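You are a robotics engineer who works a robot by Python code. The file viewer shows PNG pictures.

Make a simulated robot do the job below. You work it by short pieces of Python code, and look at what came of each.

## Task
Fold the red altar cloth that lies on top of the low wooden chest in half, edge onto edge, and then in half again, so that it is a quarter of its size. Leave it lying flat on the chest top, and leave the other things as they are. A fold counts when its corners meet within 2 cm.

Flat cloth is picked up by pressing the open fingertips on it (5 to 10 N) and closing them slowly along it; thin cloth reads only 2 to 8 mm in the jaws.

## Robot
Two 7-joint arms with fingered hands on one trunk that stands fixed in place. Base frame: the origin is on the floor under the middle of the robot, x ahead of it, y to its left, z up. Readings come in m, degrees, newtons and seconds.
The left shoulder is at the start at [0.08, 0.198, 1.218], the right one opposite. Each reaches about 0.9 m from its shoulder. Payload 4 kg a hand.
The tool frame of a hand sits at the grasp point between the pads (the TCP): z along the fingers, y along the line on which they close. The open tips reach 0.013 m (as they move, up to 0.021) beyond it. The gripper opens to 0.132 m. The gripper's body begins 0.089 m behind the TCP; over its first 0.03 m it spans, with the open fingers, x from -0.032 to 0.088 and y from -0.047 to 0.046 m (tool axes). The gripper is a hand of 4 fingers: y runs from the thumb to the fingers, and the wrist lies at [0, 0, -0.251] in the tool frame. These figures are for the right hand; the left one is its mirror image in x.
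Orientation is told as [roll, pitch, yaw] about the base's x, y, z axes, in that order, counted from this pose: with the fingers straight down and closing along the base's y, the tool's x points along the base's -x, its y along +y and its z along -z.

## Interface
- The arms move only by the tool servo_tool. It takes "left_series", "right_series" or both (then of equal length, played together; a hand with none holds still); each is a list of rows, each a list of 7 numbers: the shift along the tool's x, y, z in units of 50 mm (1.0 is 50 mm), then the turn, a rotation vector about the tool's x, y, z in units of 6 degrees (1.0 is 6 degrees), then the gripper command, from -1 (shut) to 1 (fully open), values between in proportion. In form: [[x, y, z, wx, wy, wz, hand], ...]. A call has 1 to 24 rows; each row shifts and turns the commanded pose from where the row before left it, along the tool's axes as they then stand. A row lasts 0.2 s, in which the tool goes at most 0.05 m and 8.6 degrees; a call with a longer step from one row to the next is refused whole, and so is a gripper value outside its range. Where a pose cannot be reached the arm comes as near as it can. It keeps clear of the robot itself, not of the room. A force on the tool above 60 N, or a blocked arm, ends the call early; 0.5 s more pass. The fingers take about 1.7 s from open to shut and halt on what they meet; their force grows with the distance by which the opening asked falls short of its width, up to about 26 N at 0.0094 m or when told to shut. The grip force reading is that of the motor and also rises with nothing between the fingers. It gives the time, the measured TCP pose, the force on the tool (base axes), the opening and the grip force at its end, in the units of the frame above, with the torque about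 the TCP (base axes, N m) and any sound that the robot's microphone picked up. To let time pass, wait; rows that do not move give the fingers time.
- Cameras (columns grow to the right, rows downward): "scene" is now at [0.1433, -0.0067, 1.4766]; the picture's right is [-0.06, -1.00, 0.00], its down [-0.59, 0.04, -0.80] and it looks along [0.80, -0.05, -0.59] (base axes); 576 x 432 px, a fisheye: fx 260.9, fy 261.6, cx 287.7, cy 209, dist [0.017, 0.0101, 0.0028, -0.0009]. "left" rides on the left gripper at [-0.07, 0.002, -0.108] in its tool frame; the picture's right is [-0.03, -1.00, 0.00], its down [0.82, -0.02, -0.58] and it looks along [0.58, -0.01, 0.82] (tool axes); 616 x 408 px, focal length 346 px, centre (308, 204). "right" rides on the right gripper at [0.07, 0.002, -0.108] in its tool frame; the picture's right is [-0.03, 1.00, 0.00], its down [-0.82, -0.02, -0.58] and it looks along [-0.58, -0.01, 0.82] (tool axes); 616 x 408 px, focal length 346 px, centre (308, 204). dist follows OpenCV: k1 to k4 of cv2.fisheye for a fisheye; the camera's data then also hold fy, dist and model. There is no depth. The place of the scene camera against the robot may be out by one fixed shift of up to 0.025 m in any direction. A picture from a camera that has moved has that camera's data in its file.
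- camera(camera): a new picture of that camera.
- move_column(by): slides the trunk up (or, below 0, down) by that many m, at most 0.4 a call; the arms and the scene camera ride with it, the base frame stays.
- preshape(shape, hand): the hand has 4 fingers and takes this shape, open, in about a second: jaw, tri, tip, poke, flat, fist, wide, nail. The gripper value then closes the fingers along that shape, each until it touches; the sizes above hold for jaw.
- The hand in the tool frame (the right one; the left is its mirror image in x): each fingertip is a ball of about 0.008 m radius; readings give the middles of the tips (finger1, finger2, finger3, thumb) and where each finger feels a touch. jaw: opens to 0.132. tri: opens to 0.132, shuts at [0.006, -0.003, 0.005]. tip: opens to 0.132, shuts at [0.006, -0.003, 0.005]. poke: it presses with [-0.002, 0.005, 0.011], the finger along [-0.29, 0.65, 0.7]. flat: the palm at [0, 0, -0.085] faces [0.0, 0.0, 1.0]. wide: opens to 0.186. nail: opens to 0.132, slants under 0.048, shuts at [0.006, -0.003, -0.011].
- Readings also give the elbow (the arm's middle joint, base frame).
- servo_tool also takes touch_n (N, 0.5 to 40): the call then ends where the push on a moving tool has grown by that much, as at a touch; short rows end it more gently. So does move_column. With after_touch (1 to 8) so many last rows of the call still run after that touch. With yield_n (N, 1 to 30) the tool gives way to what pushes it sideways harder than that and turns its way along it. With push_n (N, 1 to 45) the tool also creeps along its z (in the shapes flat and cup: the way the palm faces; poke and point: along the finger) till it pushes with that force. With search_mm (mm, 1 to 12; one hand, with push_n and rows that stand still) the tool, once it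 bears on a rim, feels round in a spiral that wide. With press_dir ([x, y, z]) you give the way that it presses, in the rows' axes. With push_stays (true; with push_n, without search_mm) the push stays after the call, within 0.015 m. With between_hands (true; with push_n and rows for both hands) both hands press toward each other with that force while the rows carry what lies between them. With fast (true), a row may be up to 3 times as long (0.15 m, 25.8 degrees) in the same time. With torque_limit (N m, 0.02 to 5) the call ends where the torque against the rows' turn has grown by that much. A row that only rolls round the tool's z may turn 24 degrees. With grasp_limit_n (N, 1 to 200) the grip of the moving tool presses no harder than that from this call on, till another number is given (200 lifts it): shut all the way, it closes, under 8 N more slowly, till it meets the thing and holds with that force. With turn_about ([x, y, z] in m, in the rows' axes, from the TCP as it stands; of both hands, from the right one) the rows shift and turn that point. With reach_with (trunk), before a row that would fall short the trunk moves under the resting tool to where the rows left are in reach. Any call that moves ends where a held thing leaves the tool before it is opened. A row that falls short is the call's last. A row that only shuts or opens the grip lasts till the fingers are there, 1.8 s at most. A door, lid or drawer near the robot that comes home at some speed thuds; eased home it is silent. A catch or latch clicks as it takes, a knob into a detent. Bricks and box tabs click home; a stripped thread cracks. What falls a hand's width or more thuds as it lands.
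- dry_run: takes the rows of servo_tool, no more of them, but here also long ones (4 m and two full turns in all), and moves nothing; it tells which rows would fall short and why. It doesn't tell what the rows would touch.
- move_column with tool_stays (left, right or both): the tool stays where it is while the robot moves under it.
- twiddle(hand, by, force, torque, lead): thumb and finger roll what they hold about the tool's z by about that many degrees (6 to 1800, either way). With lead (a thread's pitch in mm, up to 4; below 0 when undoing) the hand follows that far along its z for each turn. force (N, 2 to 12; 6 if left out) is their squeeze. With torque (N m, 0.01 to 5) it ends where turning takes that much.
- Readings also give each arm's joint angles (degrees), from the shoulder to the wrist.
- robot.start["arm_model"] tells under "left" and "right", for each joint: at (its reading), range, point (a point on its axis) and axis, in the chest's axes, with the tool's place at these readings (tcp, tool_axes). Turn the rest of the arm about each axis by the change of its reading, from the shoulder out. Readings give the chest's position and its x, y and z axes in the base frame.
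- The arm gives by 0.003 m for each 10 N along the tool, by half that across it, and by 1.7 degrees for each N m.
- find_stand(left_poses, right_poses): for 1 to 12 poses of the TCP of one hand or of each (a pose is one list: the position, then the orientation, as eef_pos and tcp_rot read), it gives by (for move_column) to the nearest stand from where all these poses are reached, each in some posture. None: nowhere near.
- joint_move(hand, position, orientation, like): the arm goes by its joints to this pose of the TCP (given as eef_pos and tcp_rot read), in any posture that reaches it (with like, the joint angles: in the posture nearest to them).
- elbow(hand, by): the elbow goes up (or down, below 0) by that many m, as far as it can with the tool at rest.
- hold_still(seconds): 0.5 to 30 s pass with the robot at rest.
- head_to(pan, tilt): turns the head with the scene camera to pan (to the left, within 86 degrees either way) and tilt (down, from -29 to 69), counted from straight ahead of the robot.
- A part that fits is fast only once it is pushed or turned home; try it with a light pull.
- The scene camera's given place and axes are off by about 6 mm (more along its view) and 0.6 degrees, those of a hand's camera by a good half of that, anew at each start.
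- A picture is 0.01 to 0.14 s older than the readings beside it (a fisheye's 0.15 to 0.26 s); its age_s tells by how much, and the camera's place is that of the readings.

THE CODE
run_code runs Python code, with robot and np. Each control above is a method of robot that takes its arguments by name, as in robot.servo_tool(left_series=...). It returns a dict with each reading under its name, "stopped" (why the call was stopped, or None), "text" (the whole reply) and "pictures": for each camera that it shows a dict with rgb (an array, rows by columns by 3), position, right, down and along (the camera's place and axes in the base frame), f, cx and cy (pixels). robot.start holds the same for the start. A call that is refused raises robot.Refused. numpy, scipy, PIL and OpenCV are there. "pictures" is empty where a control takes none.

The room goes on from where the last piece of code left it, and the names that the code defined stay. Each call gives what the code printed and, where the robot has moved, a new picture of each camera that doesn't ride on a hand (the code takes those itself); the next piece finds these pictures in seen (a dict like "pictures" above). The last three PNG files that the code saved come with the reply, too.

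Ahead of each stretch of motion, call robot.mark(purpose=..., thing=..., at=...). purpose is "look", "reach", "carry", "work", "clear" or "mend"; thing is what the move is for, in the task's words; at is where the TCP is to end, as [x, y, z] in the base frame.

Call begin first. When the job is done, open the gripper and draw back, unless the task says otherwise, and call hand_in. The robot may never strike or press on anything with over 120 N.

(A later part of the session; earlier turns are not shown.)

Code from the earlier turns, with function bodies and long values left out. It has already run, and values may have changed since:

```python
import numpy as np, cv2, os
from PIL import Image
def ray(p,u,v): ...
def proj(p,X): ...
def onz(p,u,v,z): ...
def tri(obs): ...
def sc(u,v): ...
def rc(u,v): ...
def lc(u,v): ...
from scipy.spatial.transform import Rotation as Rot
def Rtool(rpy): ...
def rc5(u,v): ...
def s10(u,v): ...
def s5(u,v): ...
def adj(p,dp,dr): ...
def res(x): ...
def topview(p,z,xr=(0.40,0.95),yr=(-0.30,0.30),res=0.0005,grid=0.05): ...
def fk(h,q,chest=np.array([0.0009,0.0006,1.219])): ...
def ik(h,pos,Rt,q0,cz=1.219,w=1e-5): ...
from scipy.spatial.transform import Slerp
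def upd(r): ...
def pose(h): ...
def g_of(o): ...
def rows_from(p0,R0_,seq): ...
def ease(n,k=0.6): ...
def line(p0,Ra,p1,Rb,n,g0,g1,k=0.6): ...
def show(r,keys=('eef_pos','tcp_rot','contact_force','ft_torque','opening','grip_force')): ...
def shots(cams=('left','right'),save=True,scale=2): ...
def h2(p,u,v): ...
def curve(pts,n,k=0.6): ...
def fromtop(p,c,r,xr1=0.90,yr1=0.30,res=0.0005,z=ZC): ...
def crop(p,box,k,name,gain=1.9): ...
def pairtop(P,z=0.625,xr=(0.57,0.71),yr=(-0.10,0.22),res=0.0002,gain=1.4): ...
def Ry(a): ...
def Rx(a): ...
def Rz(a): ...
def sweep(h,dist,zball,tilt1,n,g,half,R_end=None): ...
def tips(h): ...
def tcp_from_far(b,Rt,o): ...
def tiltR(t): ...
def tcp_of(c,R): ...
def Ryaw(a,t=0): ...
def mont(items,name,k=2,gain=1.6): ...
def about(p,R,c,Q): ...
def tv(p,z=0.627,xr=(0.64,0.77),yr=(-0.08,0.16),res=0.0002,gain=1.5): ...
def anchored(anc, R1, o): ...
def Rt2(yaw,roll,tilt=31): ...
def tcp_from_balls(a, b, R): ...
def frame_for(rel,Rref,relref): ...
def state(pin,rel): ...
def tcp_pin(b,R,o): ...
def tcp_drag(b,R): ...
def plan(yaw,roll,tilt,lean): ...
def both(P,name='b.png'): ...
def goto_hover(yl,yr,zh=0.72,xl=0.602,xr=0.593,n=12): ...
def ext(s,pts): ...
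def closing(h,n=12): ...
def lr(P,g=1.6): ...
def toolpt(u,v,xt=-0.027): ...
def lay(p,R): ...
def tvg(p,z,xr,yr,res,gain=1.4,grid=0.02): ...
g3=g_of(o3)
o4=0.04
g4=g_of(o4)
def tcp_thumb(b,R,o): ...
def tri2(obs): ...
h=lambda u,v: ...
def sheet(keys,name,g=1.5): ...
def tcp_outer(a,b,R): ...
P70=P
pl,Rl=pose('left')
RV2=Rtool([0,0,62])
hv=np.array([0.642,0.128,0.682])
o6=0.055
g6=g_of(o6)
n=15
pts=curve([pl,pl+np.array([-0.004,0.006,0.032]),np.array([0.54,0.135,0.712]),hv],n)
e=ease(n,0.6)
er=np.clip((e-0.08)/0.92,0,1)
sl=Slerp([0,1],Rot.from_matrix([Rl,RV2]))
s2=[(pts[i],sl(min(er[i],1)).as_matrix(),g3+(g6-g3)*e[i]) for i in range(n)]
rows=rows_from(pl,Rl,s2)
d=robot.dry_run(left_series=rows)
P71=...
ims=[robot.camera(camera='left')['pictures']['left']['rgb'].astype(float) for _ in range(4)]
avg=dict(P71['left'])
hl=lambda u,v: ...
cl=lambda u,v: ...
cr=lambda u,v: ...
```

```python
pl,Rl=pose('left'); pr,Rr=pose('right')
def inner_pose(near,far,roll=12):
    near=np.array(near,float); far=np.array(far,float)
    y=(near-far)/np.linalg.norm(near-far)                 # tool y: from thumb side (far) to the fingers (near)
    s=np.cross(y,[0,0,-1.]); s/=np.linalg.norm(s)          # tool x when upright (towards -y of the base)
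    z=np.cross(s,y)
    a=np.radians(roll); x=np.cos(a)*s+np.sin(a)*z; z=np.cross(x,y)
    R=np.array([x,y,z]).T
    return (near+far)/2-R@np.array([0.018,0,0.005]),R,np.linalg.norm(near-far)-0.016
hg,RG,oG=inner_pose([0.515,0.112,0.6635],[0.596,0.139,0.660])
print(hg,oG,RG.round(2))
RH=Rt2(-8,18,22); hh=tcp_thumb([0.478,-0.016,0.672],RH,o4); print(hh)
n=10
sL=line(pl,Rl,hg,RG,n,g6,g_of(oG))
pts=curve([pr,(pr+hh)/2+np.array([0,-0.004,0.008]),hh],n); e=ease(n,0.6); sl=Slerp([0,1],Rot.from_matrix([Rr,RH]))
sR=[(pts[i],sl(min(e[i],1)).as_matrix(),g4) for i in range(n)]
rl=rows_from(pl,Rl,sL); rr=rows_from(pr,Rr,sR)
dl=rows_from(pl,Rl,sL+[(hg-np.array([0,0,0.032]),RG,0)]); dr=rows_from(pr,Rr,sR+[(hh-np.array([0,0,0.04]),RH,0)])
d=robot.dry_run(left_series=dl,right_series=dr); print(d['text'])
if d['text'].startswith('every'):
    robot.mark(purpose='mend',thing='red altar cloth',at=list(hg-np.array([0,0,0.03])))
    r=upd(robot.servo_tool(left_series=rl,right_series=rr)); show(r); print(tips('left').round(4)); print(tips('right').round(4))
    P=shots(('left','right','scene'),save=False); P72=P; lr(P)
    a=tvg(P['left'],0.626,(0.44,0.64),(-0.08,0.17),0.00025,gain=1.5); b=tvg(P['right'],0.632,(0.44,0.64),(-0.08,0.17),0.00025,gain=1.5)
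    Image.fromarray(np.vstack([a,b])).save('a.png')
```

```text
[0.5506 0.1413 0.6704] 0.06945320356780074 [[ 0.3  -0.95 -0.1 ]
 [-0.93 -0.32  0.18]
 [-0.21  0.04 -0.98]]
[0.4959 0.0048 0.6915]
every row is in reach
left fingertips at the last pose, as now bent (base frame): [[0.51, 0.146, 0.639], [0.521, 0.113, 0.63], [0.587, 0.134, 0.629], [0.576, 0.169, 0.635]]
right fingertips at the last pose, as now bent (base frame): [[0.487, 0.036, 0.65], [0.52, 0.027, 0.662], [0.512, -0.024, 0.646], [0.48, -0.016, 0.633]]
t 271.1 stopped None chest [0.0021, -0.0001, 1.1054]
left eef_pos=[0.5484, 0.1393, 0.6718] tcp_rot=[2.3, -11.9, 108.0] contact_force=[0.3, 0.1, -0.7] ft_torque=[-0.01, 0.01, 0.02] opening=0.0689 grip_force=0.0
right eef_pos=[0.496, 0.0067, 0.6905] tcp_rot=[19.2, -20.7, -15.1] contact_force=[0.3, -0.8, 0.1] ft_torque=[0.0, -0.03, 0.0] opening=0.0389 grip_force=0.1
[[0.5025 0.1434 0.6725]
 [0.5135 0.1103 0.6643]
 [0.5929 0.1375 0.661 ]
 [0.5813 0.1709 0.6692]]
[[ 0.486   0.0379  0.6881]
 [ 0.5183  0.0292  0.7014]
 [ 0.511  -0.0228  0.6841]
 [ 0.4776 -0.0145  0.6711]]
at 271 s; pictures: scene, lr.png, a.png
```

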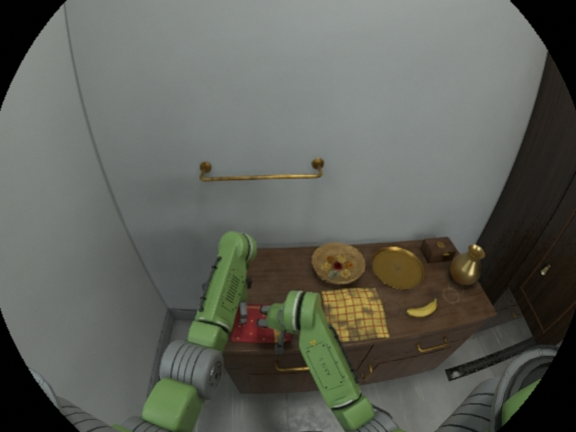

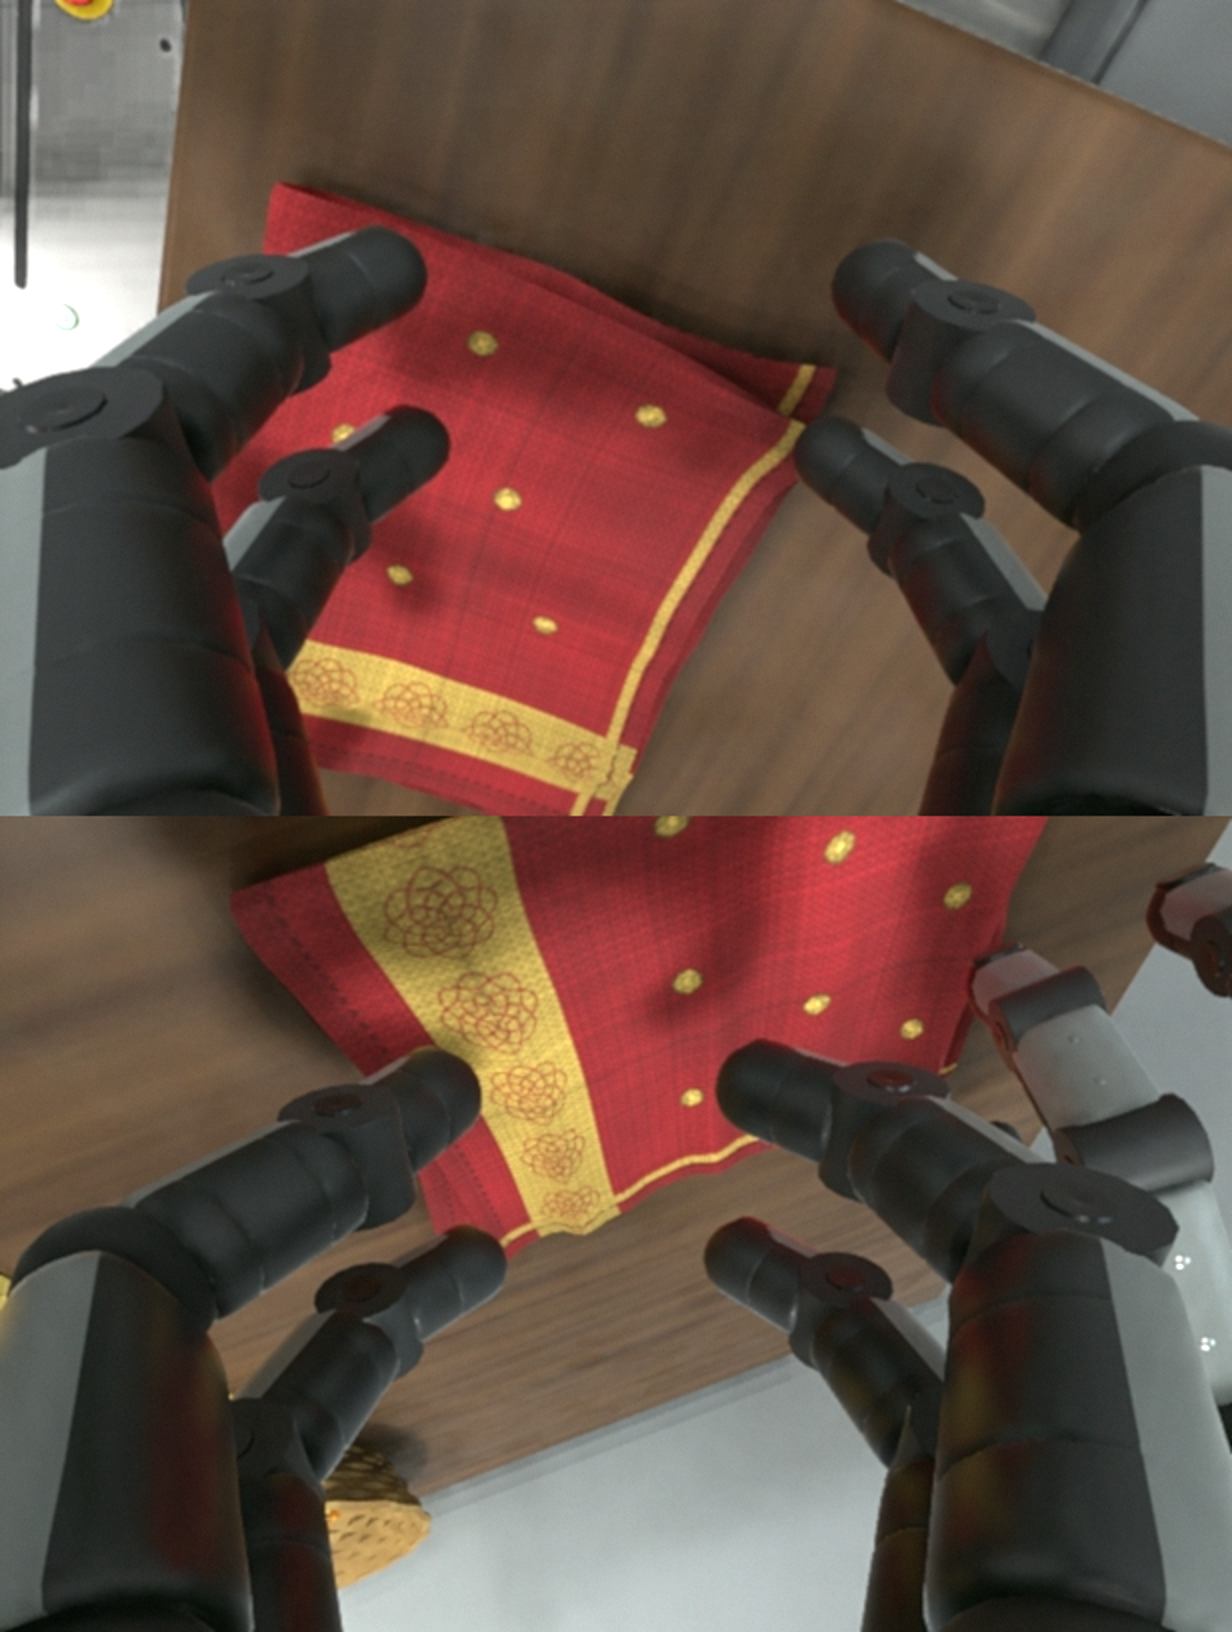

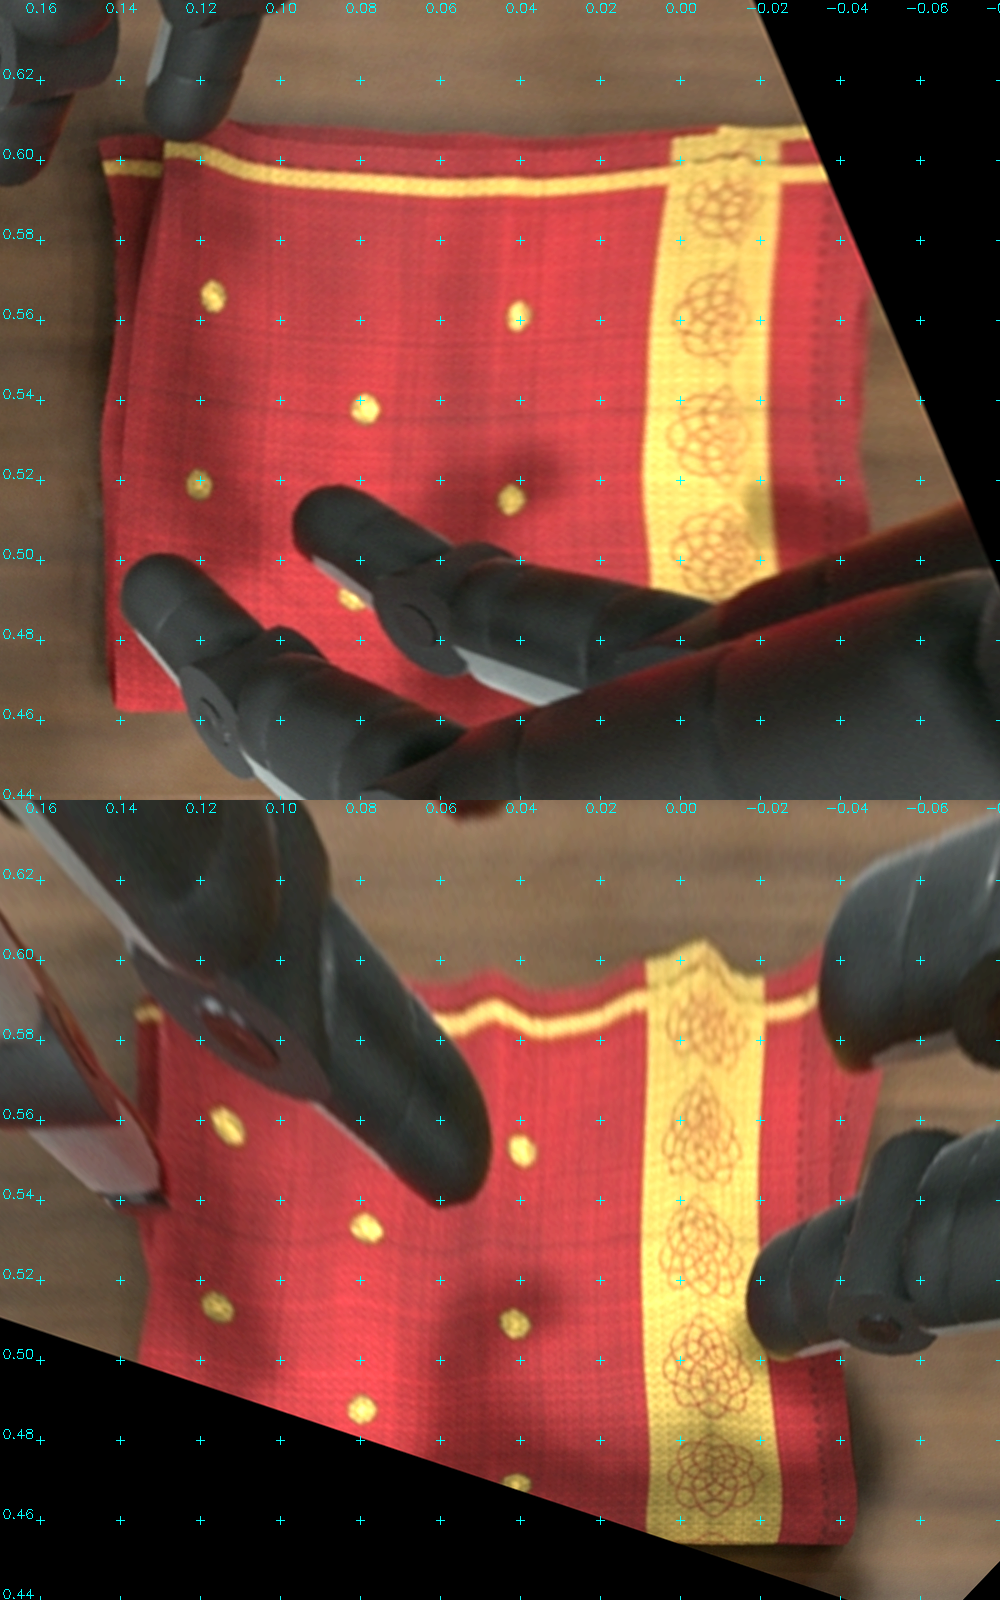

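```python
pl,Rl=pose('left'); pr,Rr=pose('right')
tl=pl+np.array([0.0036,0.0018,-0.0312]); tr=pr+np.array([0.002,0,-0.0375])
gG=g_of(oG)
mid=pl+np.array([0.0036,0.003,-0.016])
sL=[(q,Rl,gG) for q in curve([pl,mid,tl],6)]; sR=line(pr,Rr,tr,Rr,6,g4,g4)
sL+=[sL[-1]]*2; sR+=[sR[-1]]*2
r=upd(robot.servo_tool(left_series=rows_from(pl,Rl,sL),right_series=rows_from(pr,Rr,sR))); show(r)
print(r.get('left_mean force'),r.get('right_mean force'),r.get('left_touch'),r.get('right_touch'))
print(tips('left').round(4)); print(tips('right').round(4))
P=shots(('left','right'),save=False); P73=P; lr(P)
def tops(P):
    a=tvg(P['left'],0.626,(0.44,0.64),(-0.08,0.17),0.00025,gain=1.5); b=tvg(P['right'],0.630,(0.44,0.64),(-0.08,0.17),0.00025,gain=1.5)
    Image.fromarray(np.vstack([a,b])).save('a.png')
tops(P)
```

```text
t 272.8 stopped None chest [0.0018, -0.0001, 1.1054]
left eef_pos=[0.5539, 0.1412, 0.6407] tcp_rot=[1.9, -11.9, 108.2] contact_force=[0.2, 1.4, 2.9] ft_torque=[0.01, -0.15, 0.04] opening=0.0688 grip_force=0.0
right eef_pos=[0.4999, 0.0041, 0.6554] tcp_rot=[19.3, -20.7, -15.2] contact_force=[-0.1, 0.5, 1.0] ft_torque=[0.05, 0.0, 0.01] opening=0.0389 grip_force=0.0
[-0.59, 0.89, 3.15] [-0.15, 0.2, -0.46] None None
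[[0.508  0.1452 0.6411]
 [0.5191 0.1121 0.6329]
 [0.5985 0.1395 0.6302]
 [0.5868 0.1729 0.6384]]
[[ 0.4899  0.0353  0.6531]
 [ 0.5222  0.0265  0.6664]
 [ 0.5149 -0.0254  0.649 ]
 [ 0.4815 -0.017   0.6359]]
at 273 s; pictures: scene, lr.png, a.png
```

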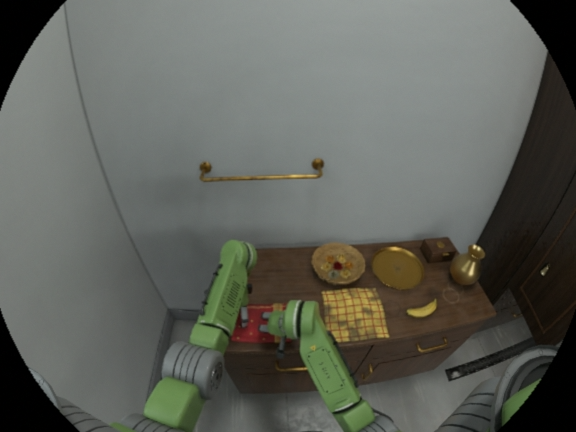

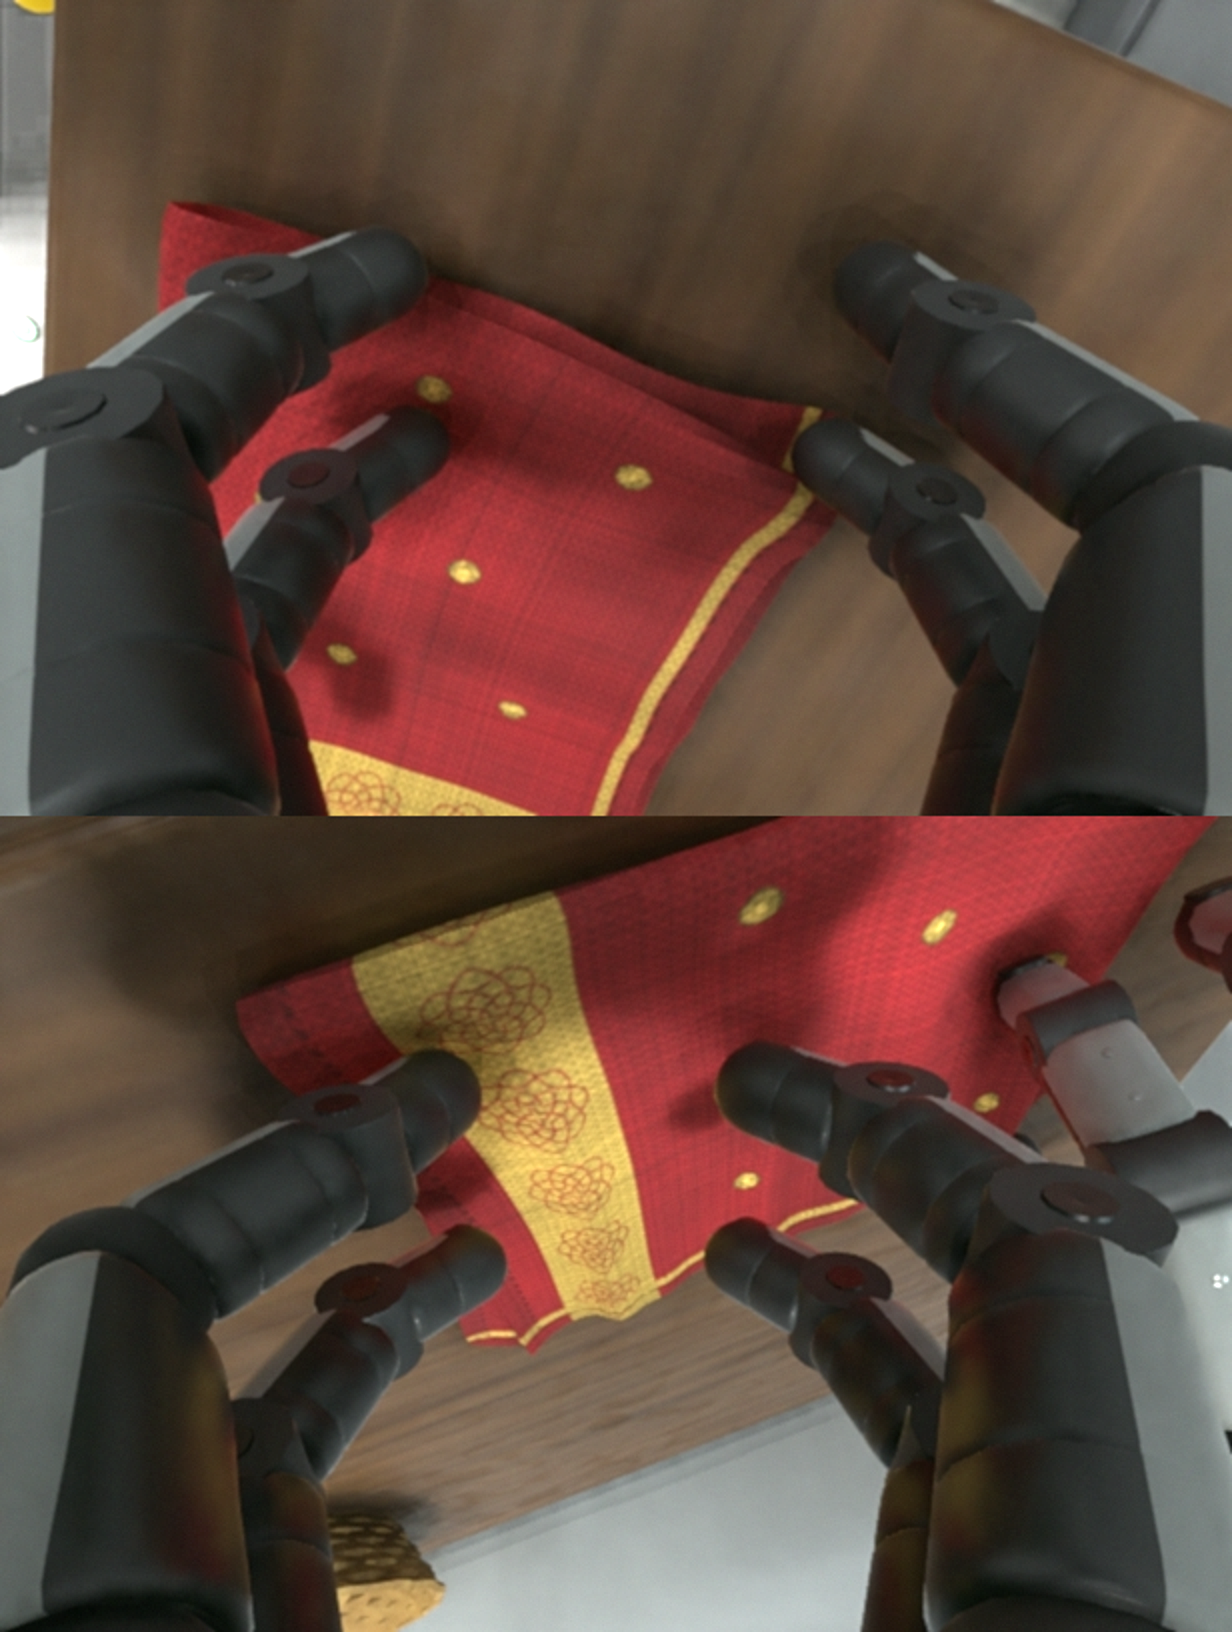

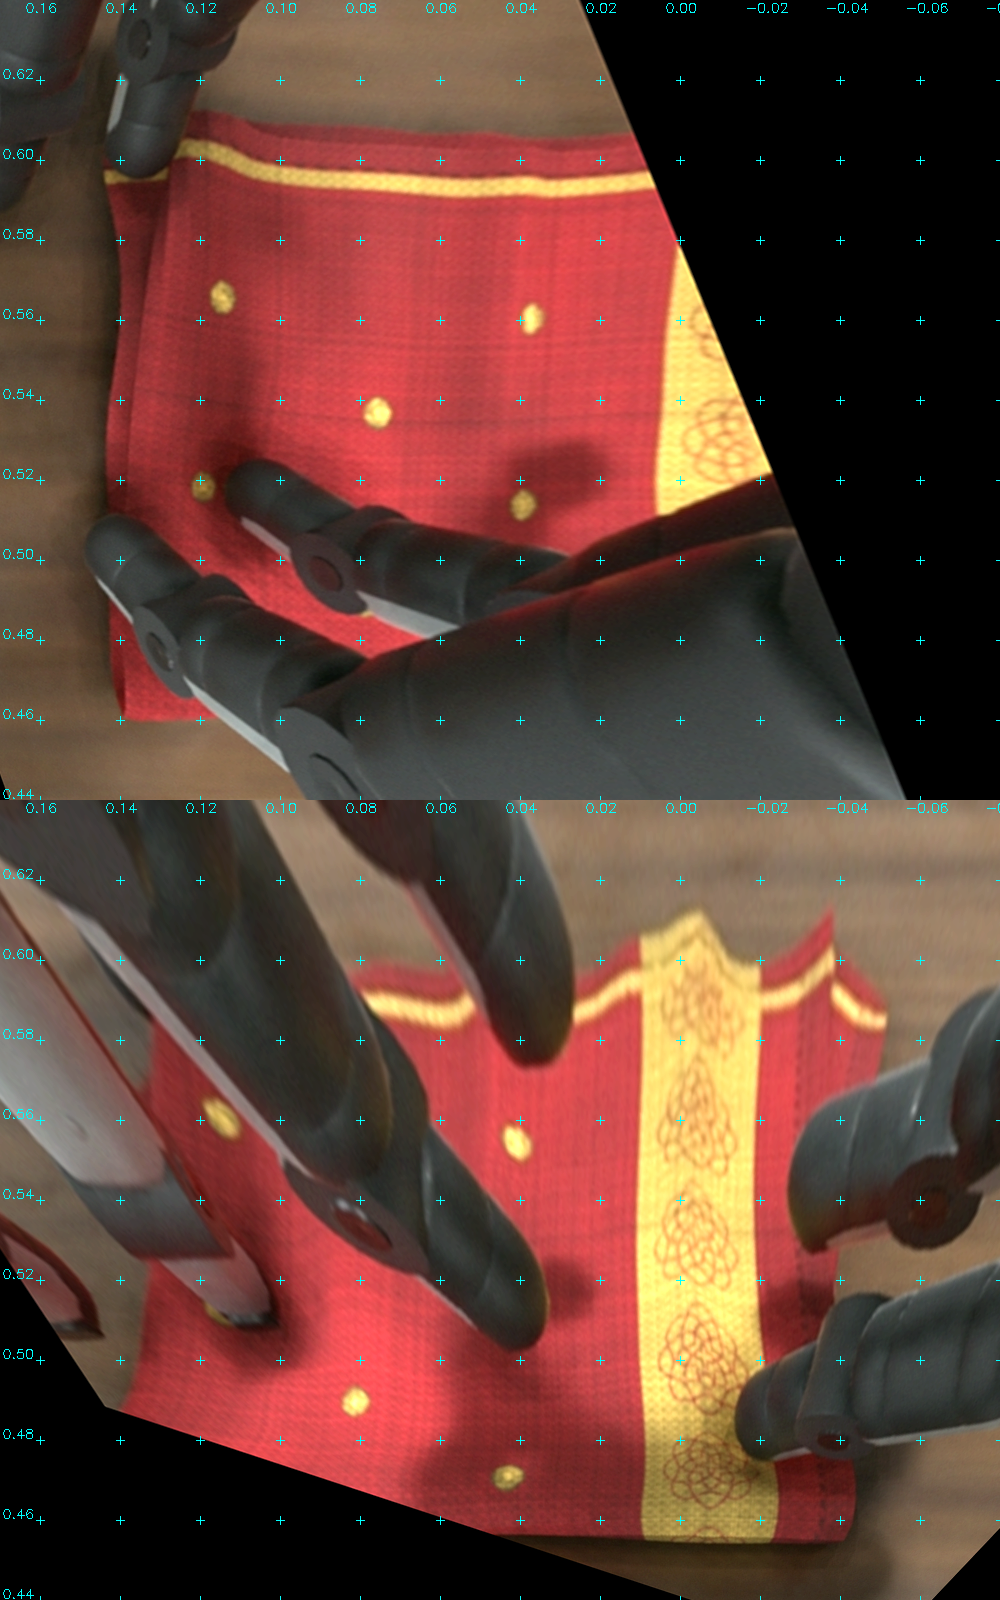

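```python
pl,Rl=pose('left'); pr,Rr=pose('right')
T=tips('left'); far=T[2].copy(); near=T[1].copy()
ax=np.cross([0,0,1.],(near-far)/np.linalg.norm(near-far))   # turning about it lowers the near tip
Q=Rot.from_rotvec(ax*0.0022/0.085).as_matrix()
p1,R1=about(pl,Rl,far,Q); p1=p1+np.array([0,0,-0.001])
print((p1+R1@(Rl.T@(near-pl))).round(4))
sL=line(pl,Rl,p1,R1,2,gG,gG); sR=line(pr,Rr,pr+np.array([0,0,-0.0048]),Rr,2,g4,g4)
sL+=[sL[-1]]*3; sR+=[sR[-1]]*3
r=upd(robot.servo_tool(left_series=rows_from(pl,Rl,sL),right_series=rows_from(pr,Rr,sR))); show(r)
print(r.get('left_mean force'),r.get('right_mean force'),r.get('left_touch'),r.get('right_touch'))
print(tips('left').round(4)); print(tips('right').round(4))
P=shots(('left','right'),save=False); P74=P; tops(P)
```

```text
[0.519  0.1121 0.6297]
t 273.9 stopped None chest [0.0019, 0.0003, 1.1065]
left eef_pos=[0.5528, 0.1411, 0.6395] tcp_rot=[0.7, -11.7, 108.4] contact_force=[-1.9, 0.2, 6.1] ft_torque=[-0.03, -0.05, -0.02] opening=0.0692 grip_force=0.0
right eef_pos=[0.498, 0.0038, 0.6522] tcp_rot=[19.2, -20.8, -15.0] contact_force=[-0.3, -1.0, 1.7] ft_torque=[-0.02, 0.01, -0.01] opening=0.0393 grip_force=0.1
[-1.3, 0.69, 6.19] [-0.03, -0.37, 1.37] None None
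[[0.5069 0.1451 0.639 ]
 [0.5171 0.1117 0.632 ]
 [0.5994 0.1393 0.6303]
 [0.5857 0.1727 0.6379]]
[[ 0.4879  0.035   0.6498]
 [ 0.5202  0.0263  0.6632]
 [ 0.5131 -0.0256  0.6458]
 [ 0.4797 -0.0174  0.6327]]
at 274 s; pictures: scene, a.png
```

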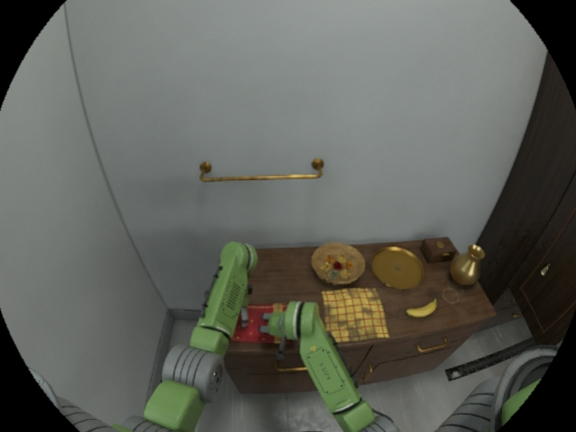

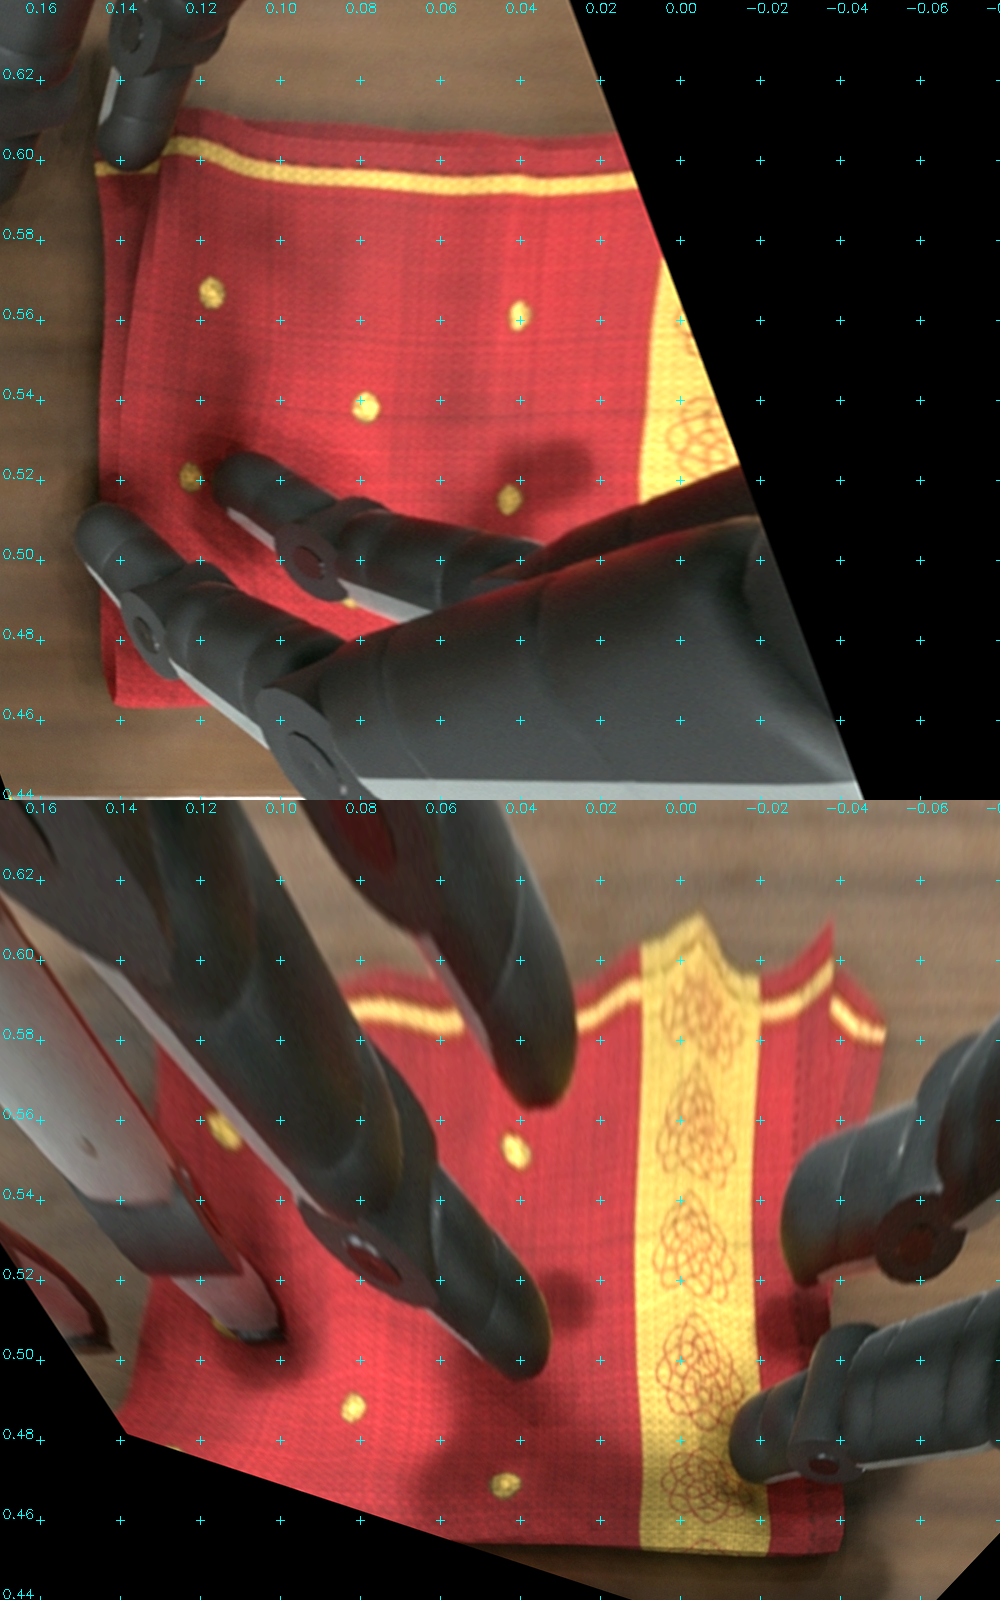

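```python
pl,Rl=pose('left'); pr,Rr=pose('right')
T=tips('left'); far=T[2].copy(); near=T[1].copy()
robot.mark(purpose='work',thing='red altar cloth',at=list(pl+np.array([-0.006,0.001,0])))
ax=np.cross([0,0,1.],(near-far)/np.linalg.norm(near-far))
Q0=Rot.from_rotvec(-ax*0.0008/0.085).as_matrix()
p0,R0_=about(pl,Rl,far,Q0); p0=p0+np.array([0,0,-0.0006])
do=0.012; n=7; sL=[(p0,R0_,gG)]
for t in ease(n,0.5):
    p_=p0+R0_@np.array([0,do/2*t,0]); p_,R_=about(p_,R0_,far,Rz(-4.0*t)); sL.append((p_,R_,g_of(oG+do*t)))
sL+=[sL[-1]]*2
sR=[(pr+np.array([0,0,-0.001]),Rr,g4)]*len(sL)
r=upd(robot.servo_tool(left_series=rows_from(pl,Rl,sL),right_series=rows_from(pr,Rr,sR))); show(r)
print(r.get('left_mean force'),r.get('right_mean force'),r.get('left_touch'),r.get('right_touch'))
print(tips('left').round(4)); print(tips('right').round(4))
P=shots(('left','right'),save=False); P75=P; tops(P); lr(P)
```

```text
t 276.4 stopped None chest [0.0017, 0.0003, 1.1065]
left eef_pos=[0.5484, 0.1423, 0.6393] tcp_rot=[0.8, -11.6, 104.4] contact_force=[-0.3, -1.8, 5.1] ft_torque=[0.0, -0.24, -0.03] opening=0.0825 grip_force=0.1
right eef_pos=[0.4989, 0.0044, 0.652] tcp_rot=[19.1, -20.7, -14.9] contact_force=[-0.9, 0.0, 3.9] ft_torque=[-0.11, 0.1, 0.01] opening=0.0382 grip_force=0.1
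[-1.18, -0.31, 4.82] [-0.79, -0.45, 4.23] None None
[[0.4963 0.1485 0.6381]
 [0.5054 0.1144 0.6318]
 [0.6019 0.1386 0.6307]
 [0.5899 0.1735 0.6369]]
[[ 0.4888  0.0355  0.6496]
 [ 0.5211  0.0269  0.6629]
 [ 0.514  -0.025   0.6456]
 [ 0.4814 -0.0156  0.6315]]
at 276 s; pictures: scene, a.png, lr.png
```

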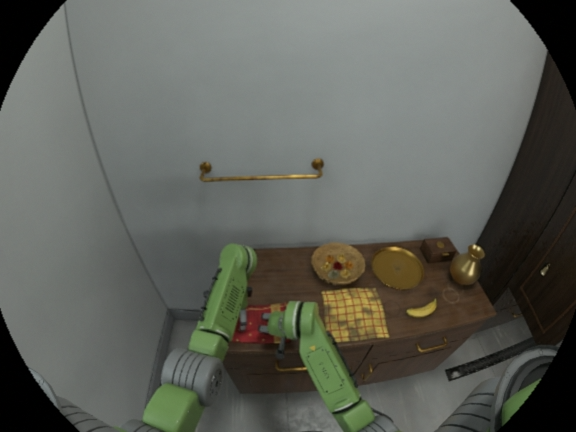

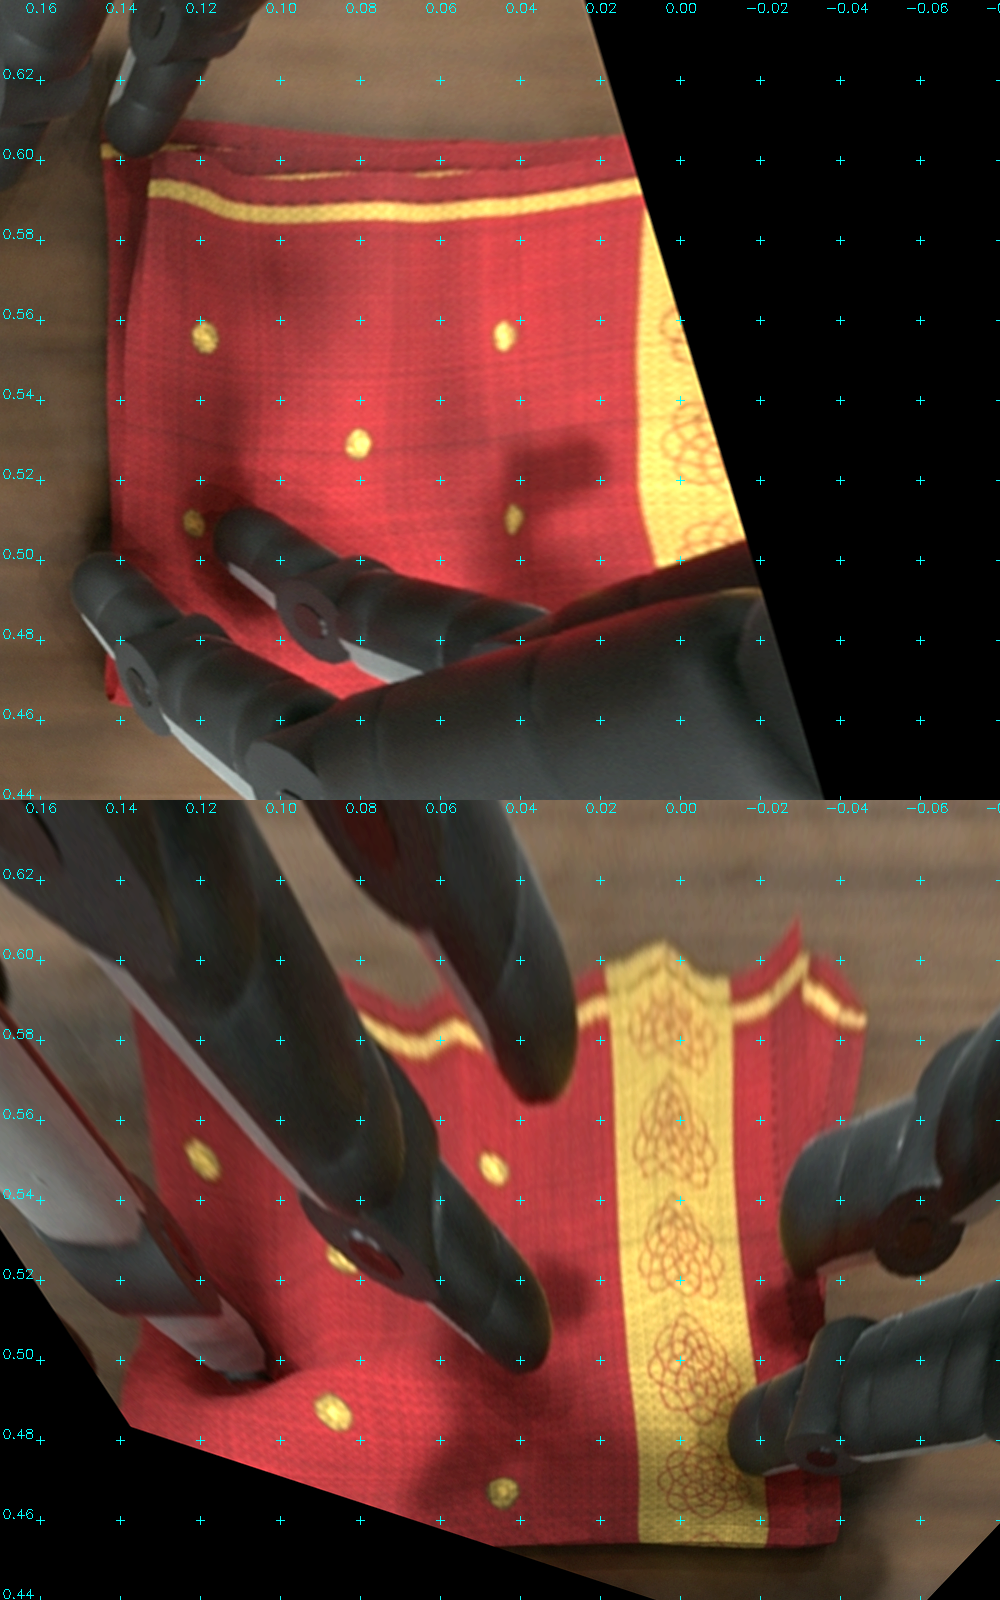

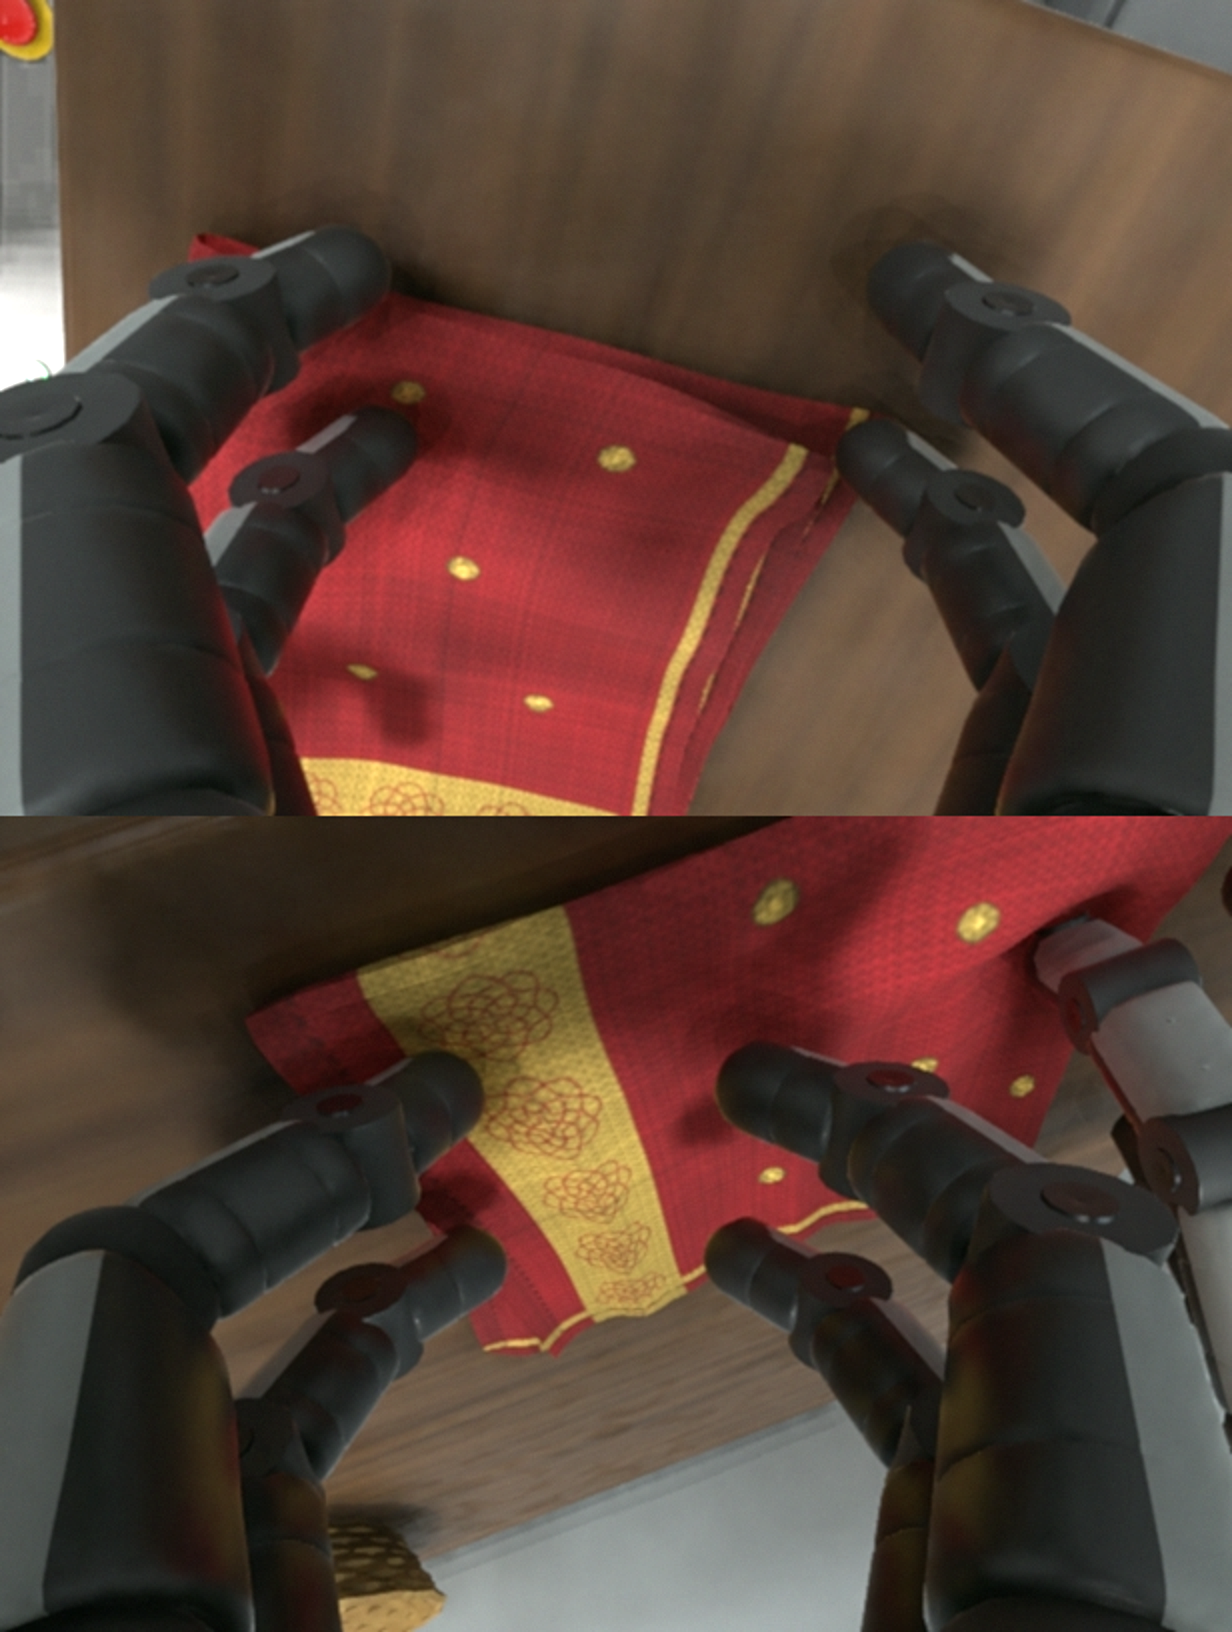

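```python
pl,Rl=pose('left')
T=tips('left'); far=T[2].copy(); near=T[1].copy()
oc=oG+0.012
def pose_for(near_t,o_now=oc):
    v0=near-far; v1=np.array(near_t)-far
    a0=np.arctan2(v0[1],v0[0]); a1=np.arctan2(v1[1],v1[0]); dy=np.degrees((a1-a0+np.pi)%(2*np.pi)-np.pi)
    e0=np.arcsin(v0[2]/np.linalg.norm(v0)); e1=np.arcsin(v1[2]/np.linalg.norm(v1))
    d_=np.linalg.norm(v1)-np.linalg.norm(v0)
    ax=np.cross([0,0,1.],v1); ax/=np.linalg.norm(ax)
    Q=Rot.from_rotvec(-ax*(e1-e0)).as_matrix()@Rz(dy)
    p_,R_=about(pl+Rl@np.array([0,d_/2,0]),Rl,far,Q)
    return p_,R_,g_of(o_now+d_)
path=curve([near,near+np.array([0,0,0.012]),[0.492,0.118,0.653],[0.479,0.121,0.650]],8,k=0.5)
sL=[pose_for(q) for q in path]
r=upd(robot.servo_tool(left_series=rows_from(pl,Rl,sL))); show(r)
oc=(sL[-1][2]+1)*0.066; print(oc)
print(tips('left').round(4))
P=shots(('left','right'),save=False); P76=P; tops(P); lr(P)
```

```text
t 278.5 stopped None chest [0.0017, 0.0005, 1.1065]
left eef_pos=[0.5361, 0.1459, 0.6487] tcp_rot=[9.1, -11.3, 96.5] contact_force=[-0.7, 0.0, 4.7] ft_torque=[-0.01, -0.27, 0.04] opening=0.108 grip_force=0.1
right eef_pos=[0.4991, 0.0047, 0.6522] tcp_rot=[19.2, -20.8, -15.0] contact_force=[0.6, -0.6, 4.2] ft_torque=[-0.11, 0.06, 0.01] opening=0.0391 grip_force=0.0
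0.10763099212641263
[[0.4736 0.1555 0.6557]
 [0.4766 0.1206 0.6489]
 [0.5998 0.1389 0.6287]
 [0.5923 0.1743 0.6377]]
at 278 s; pictures: scene, a.png, lr.png
```

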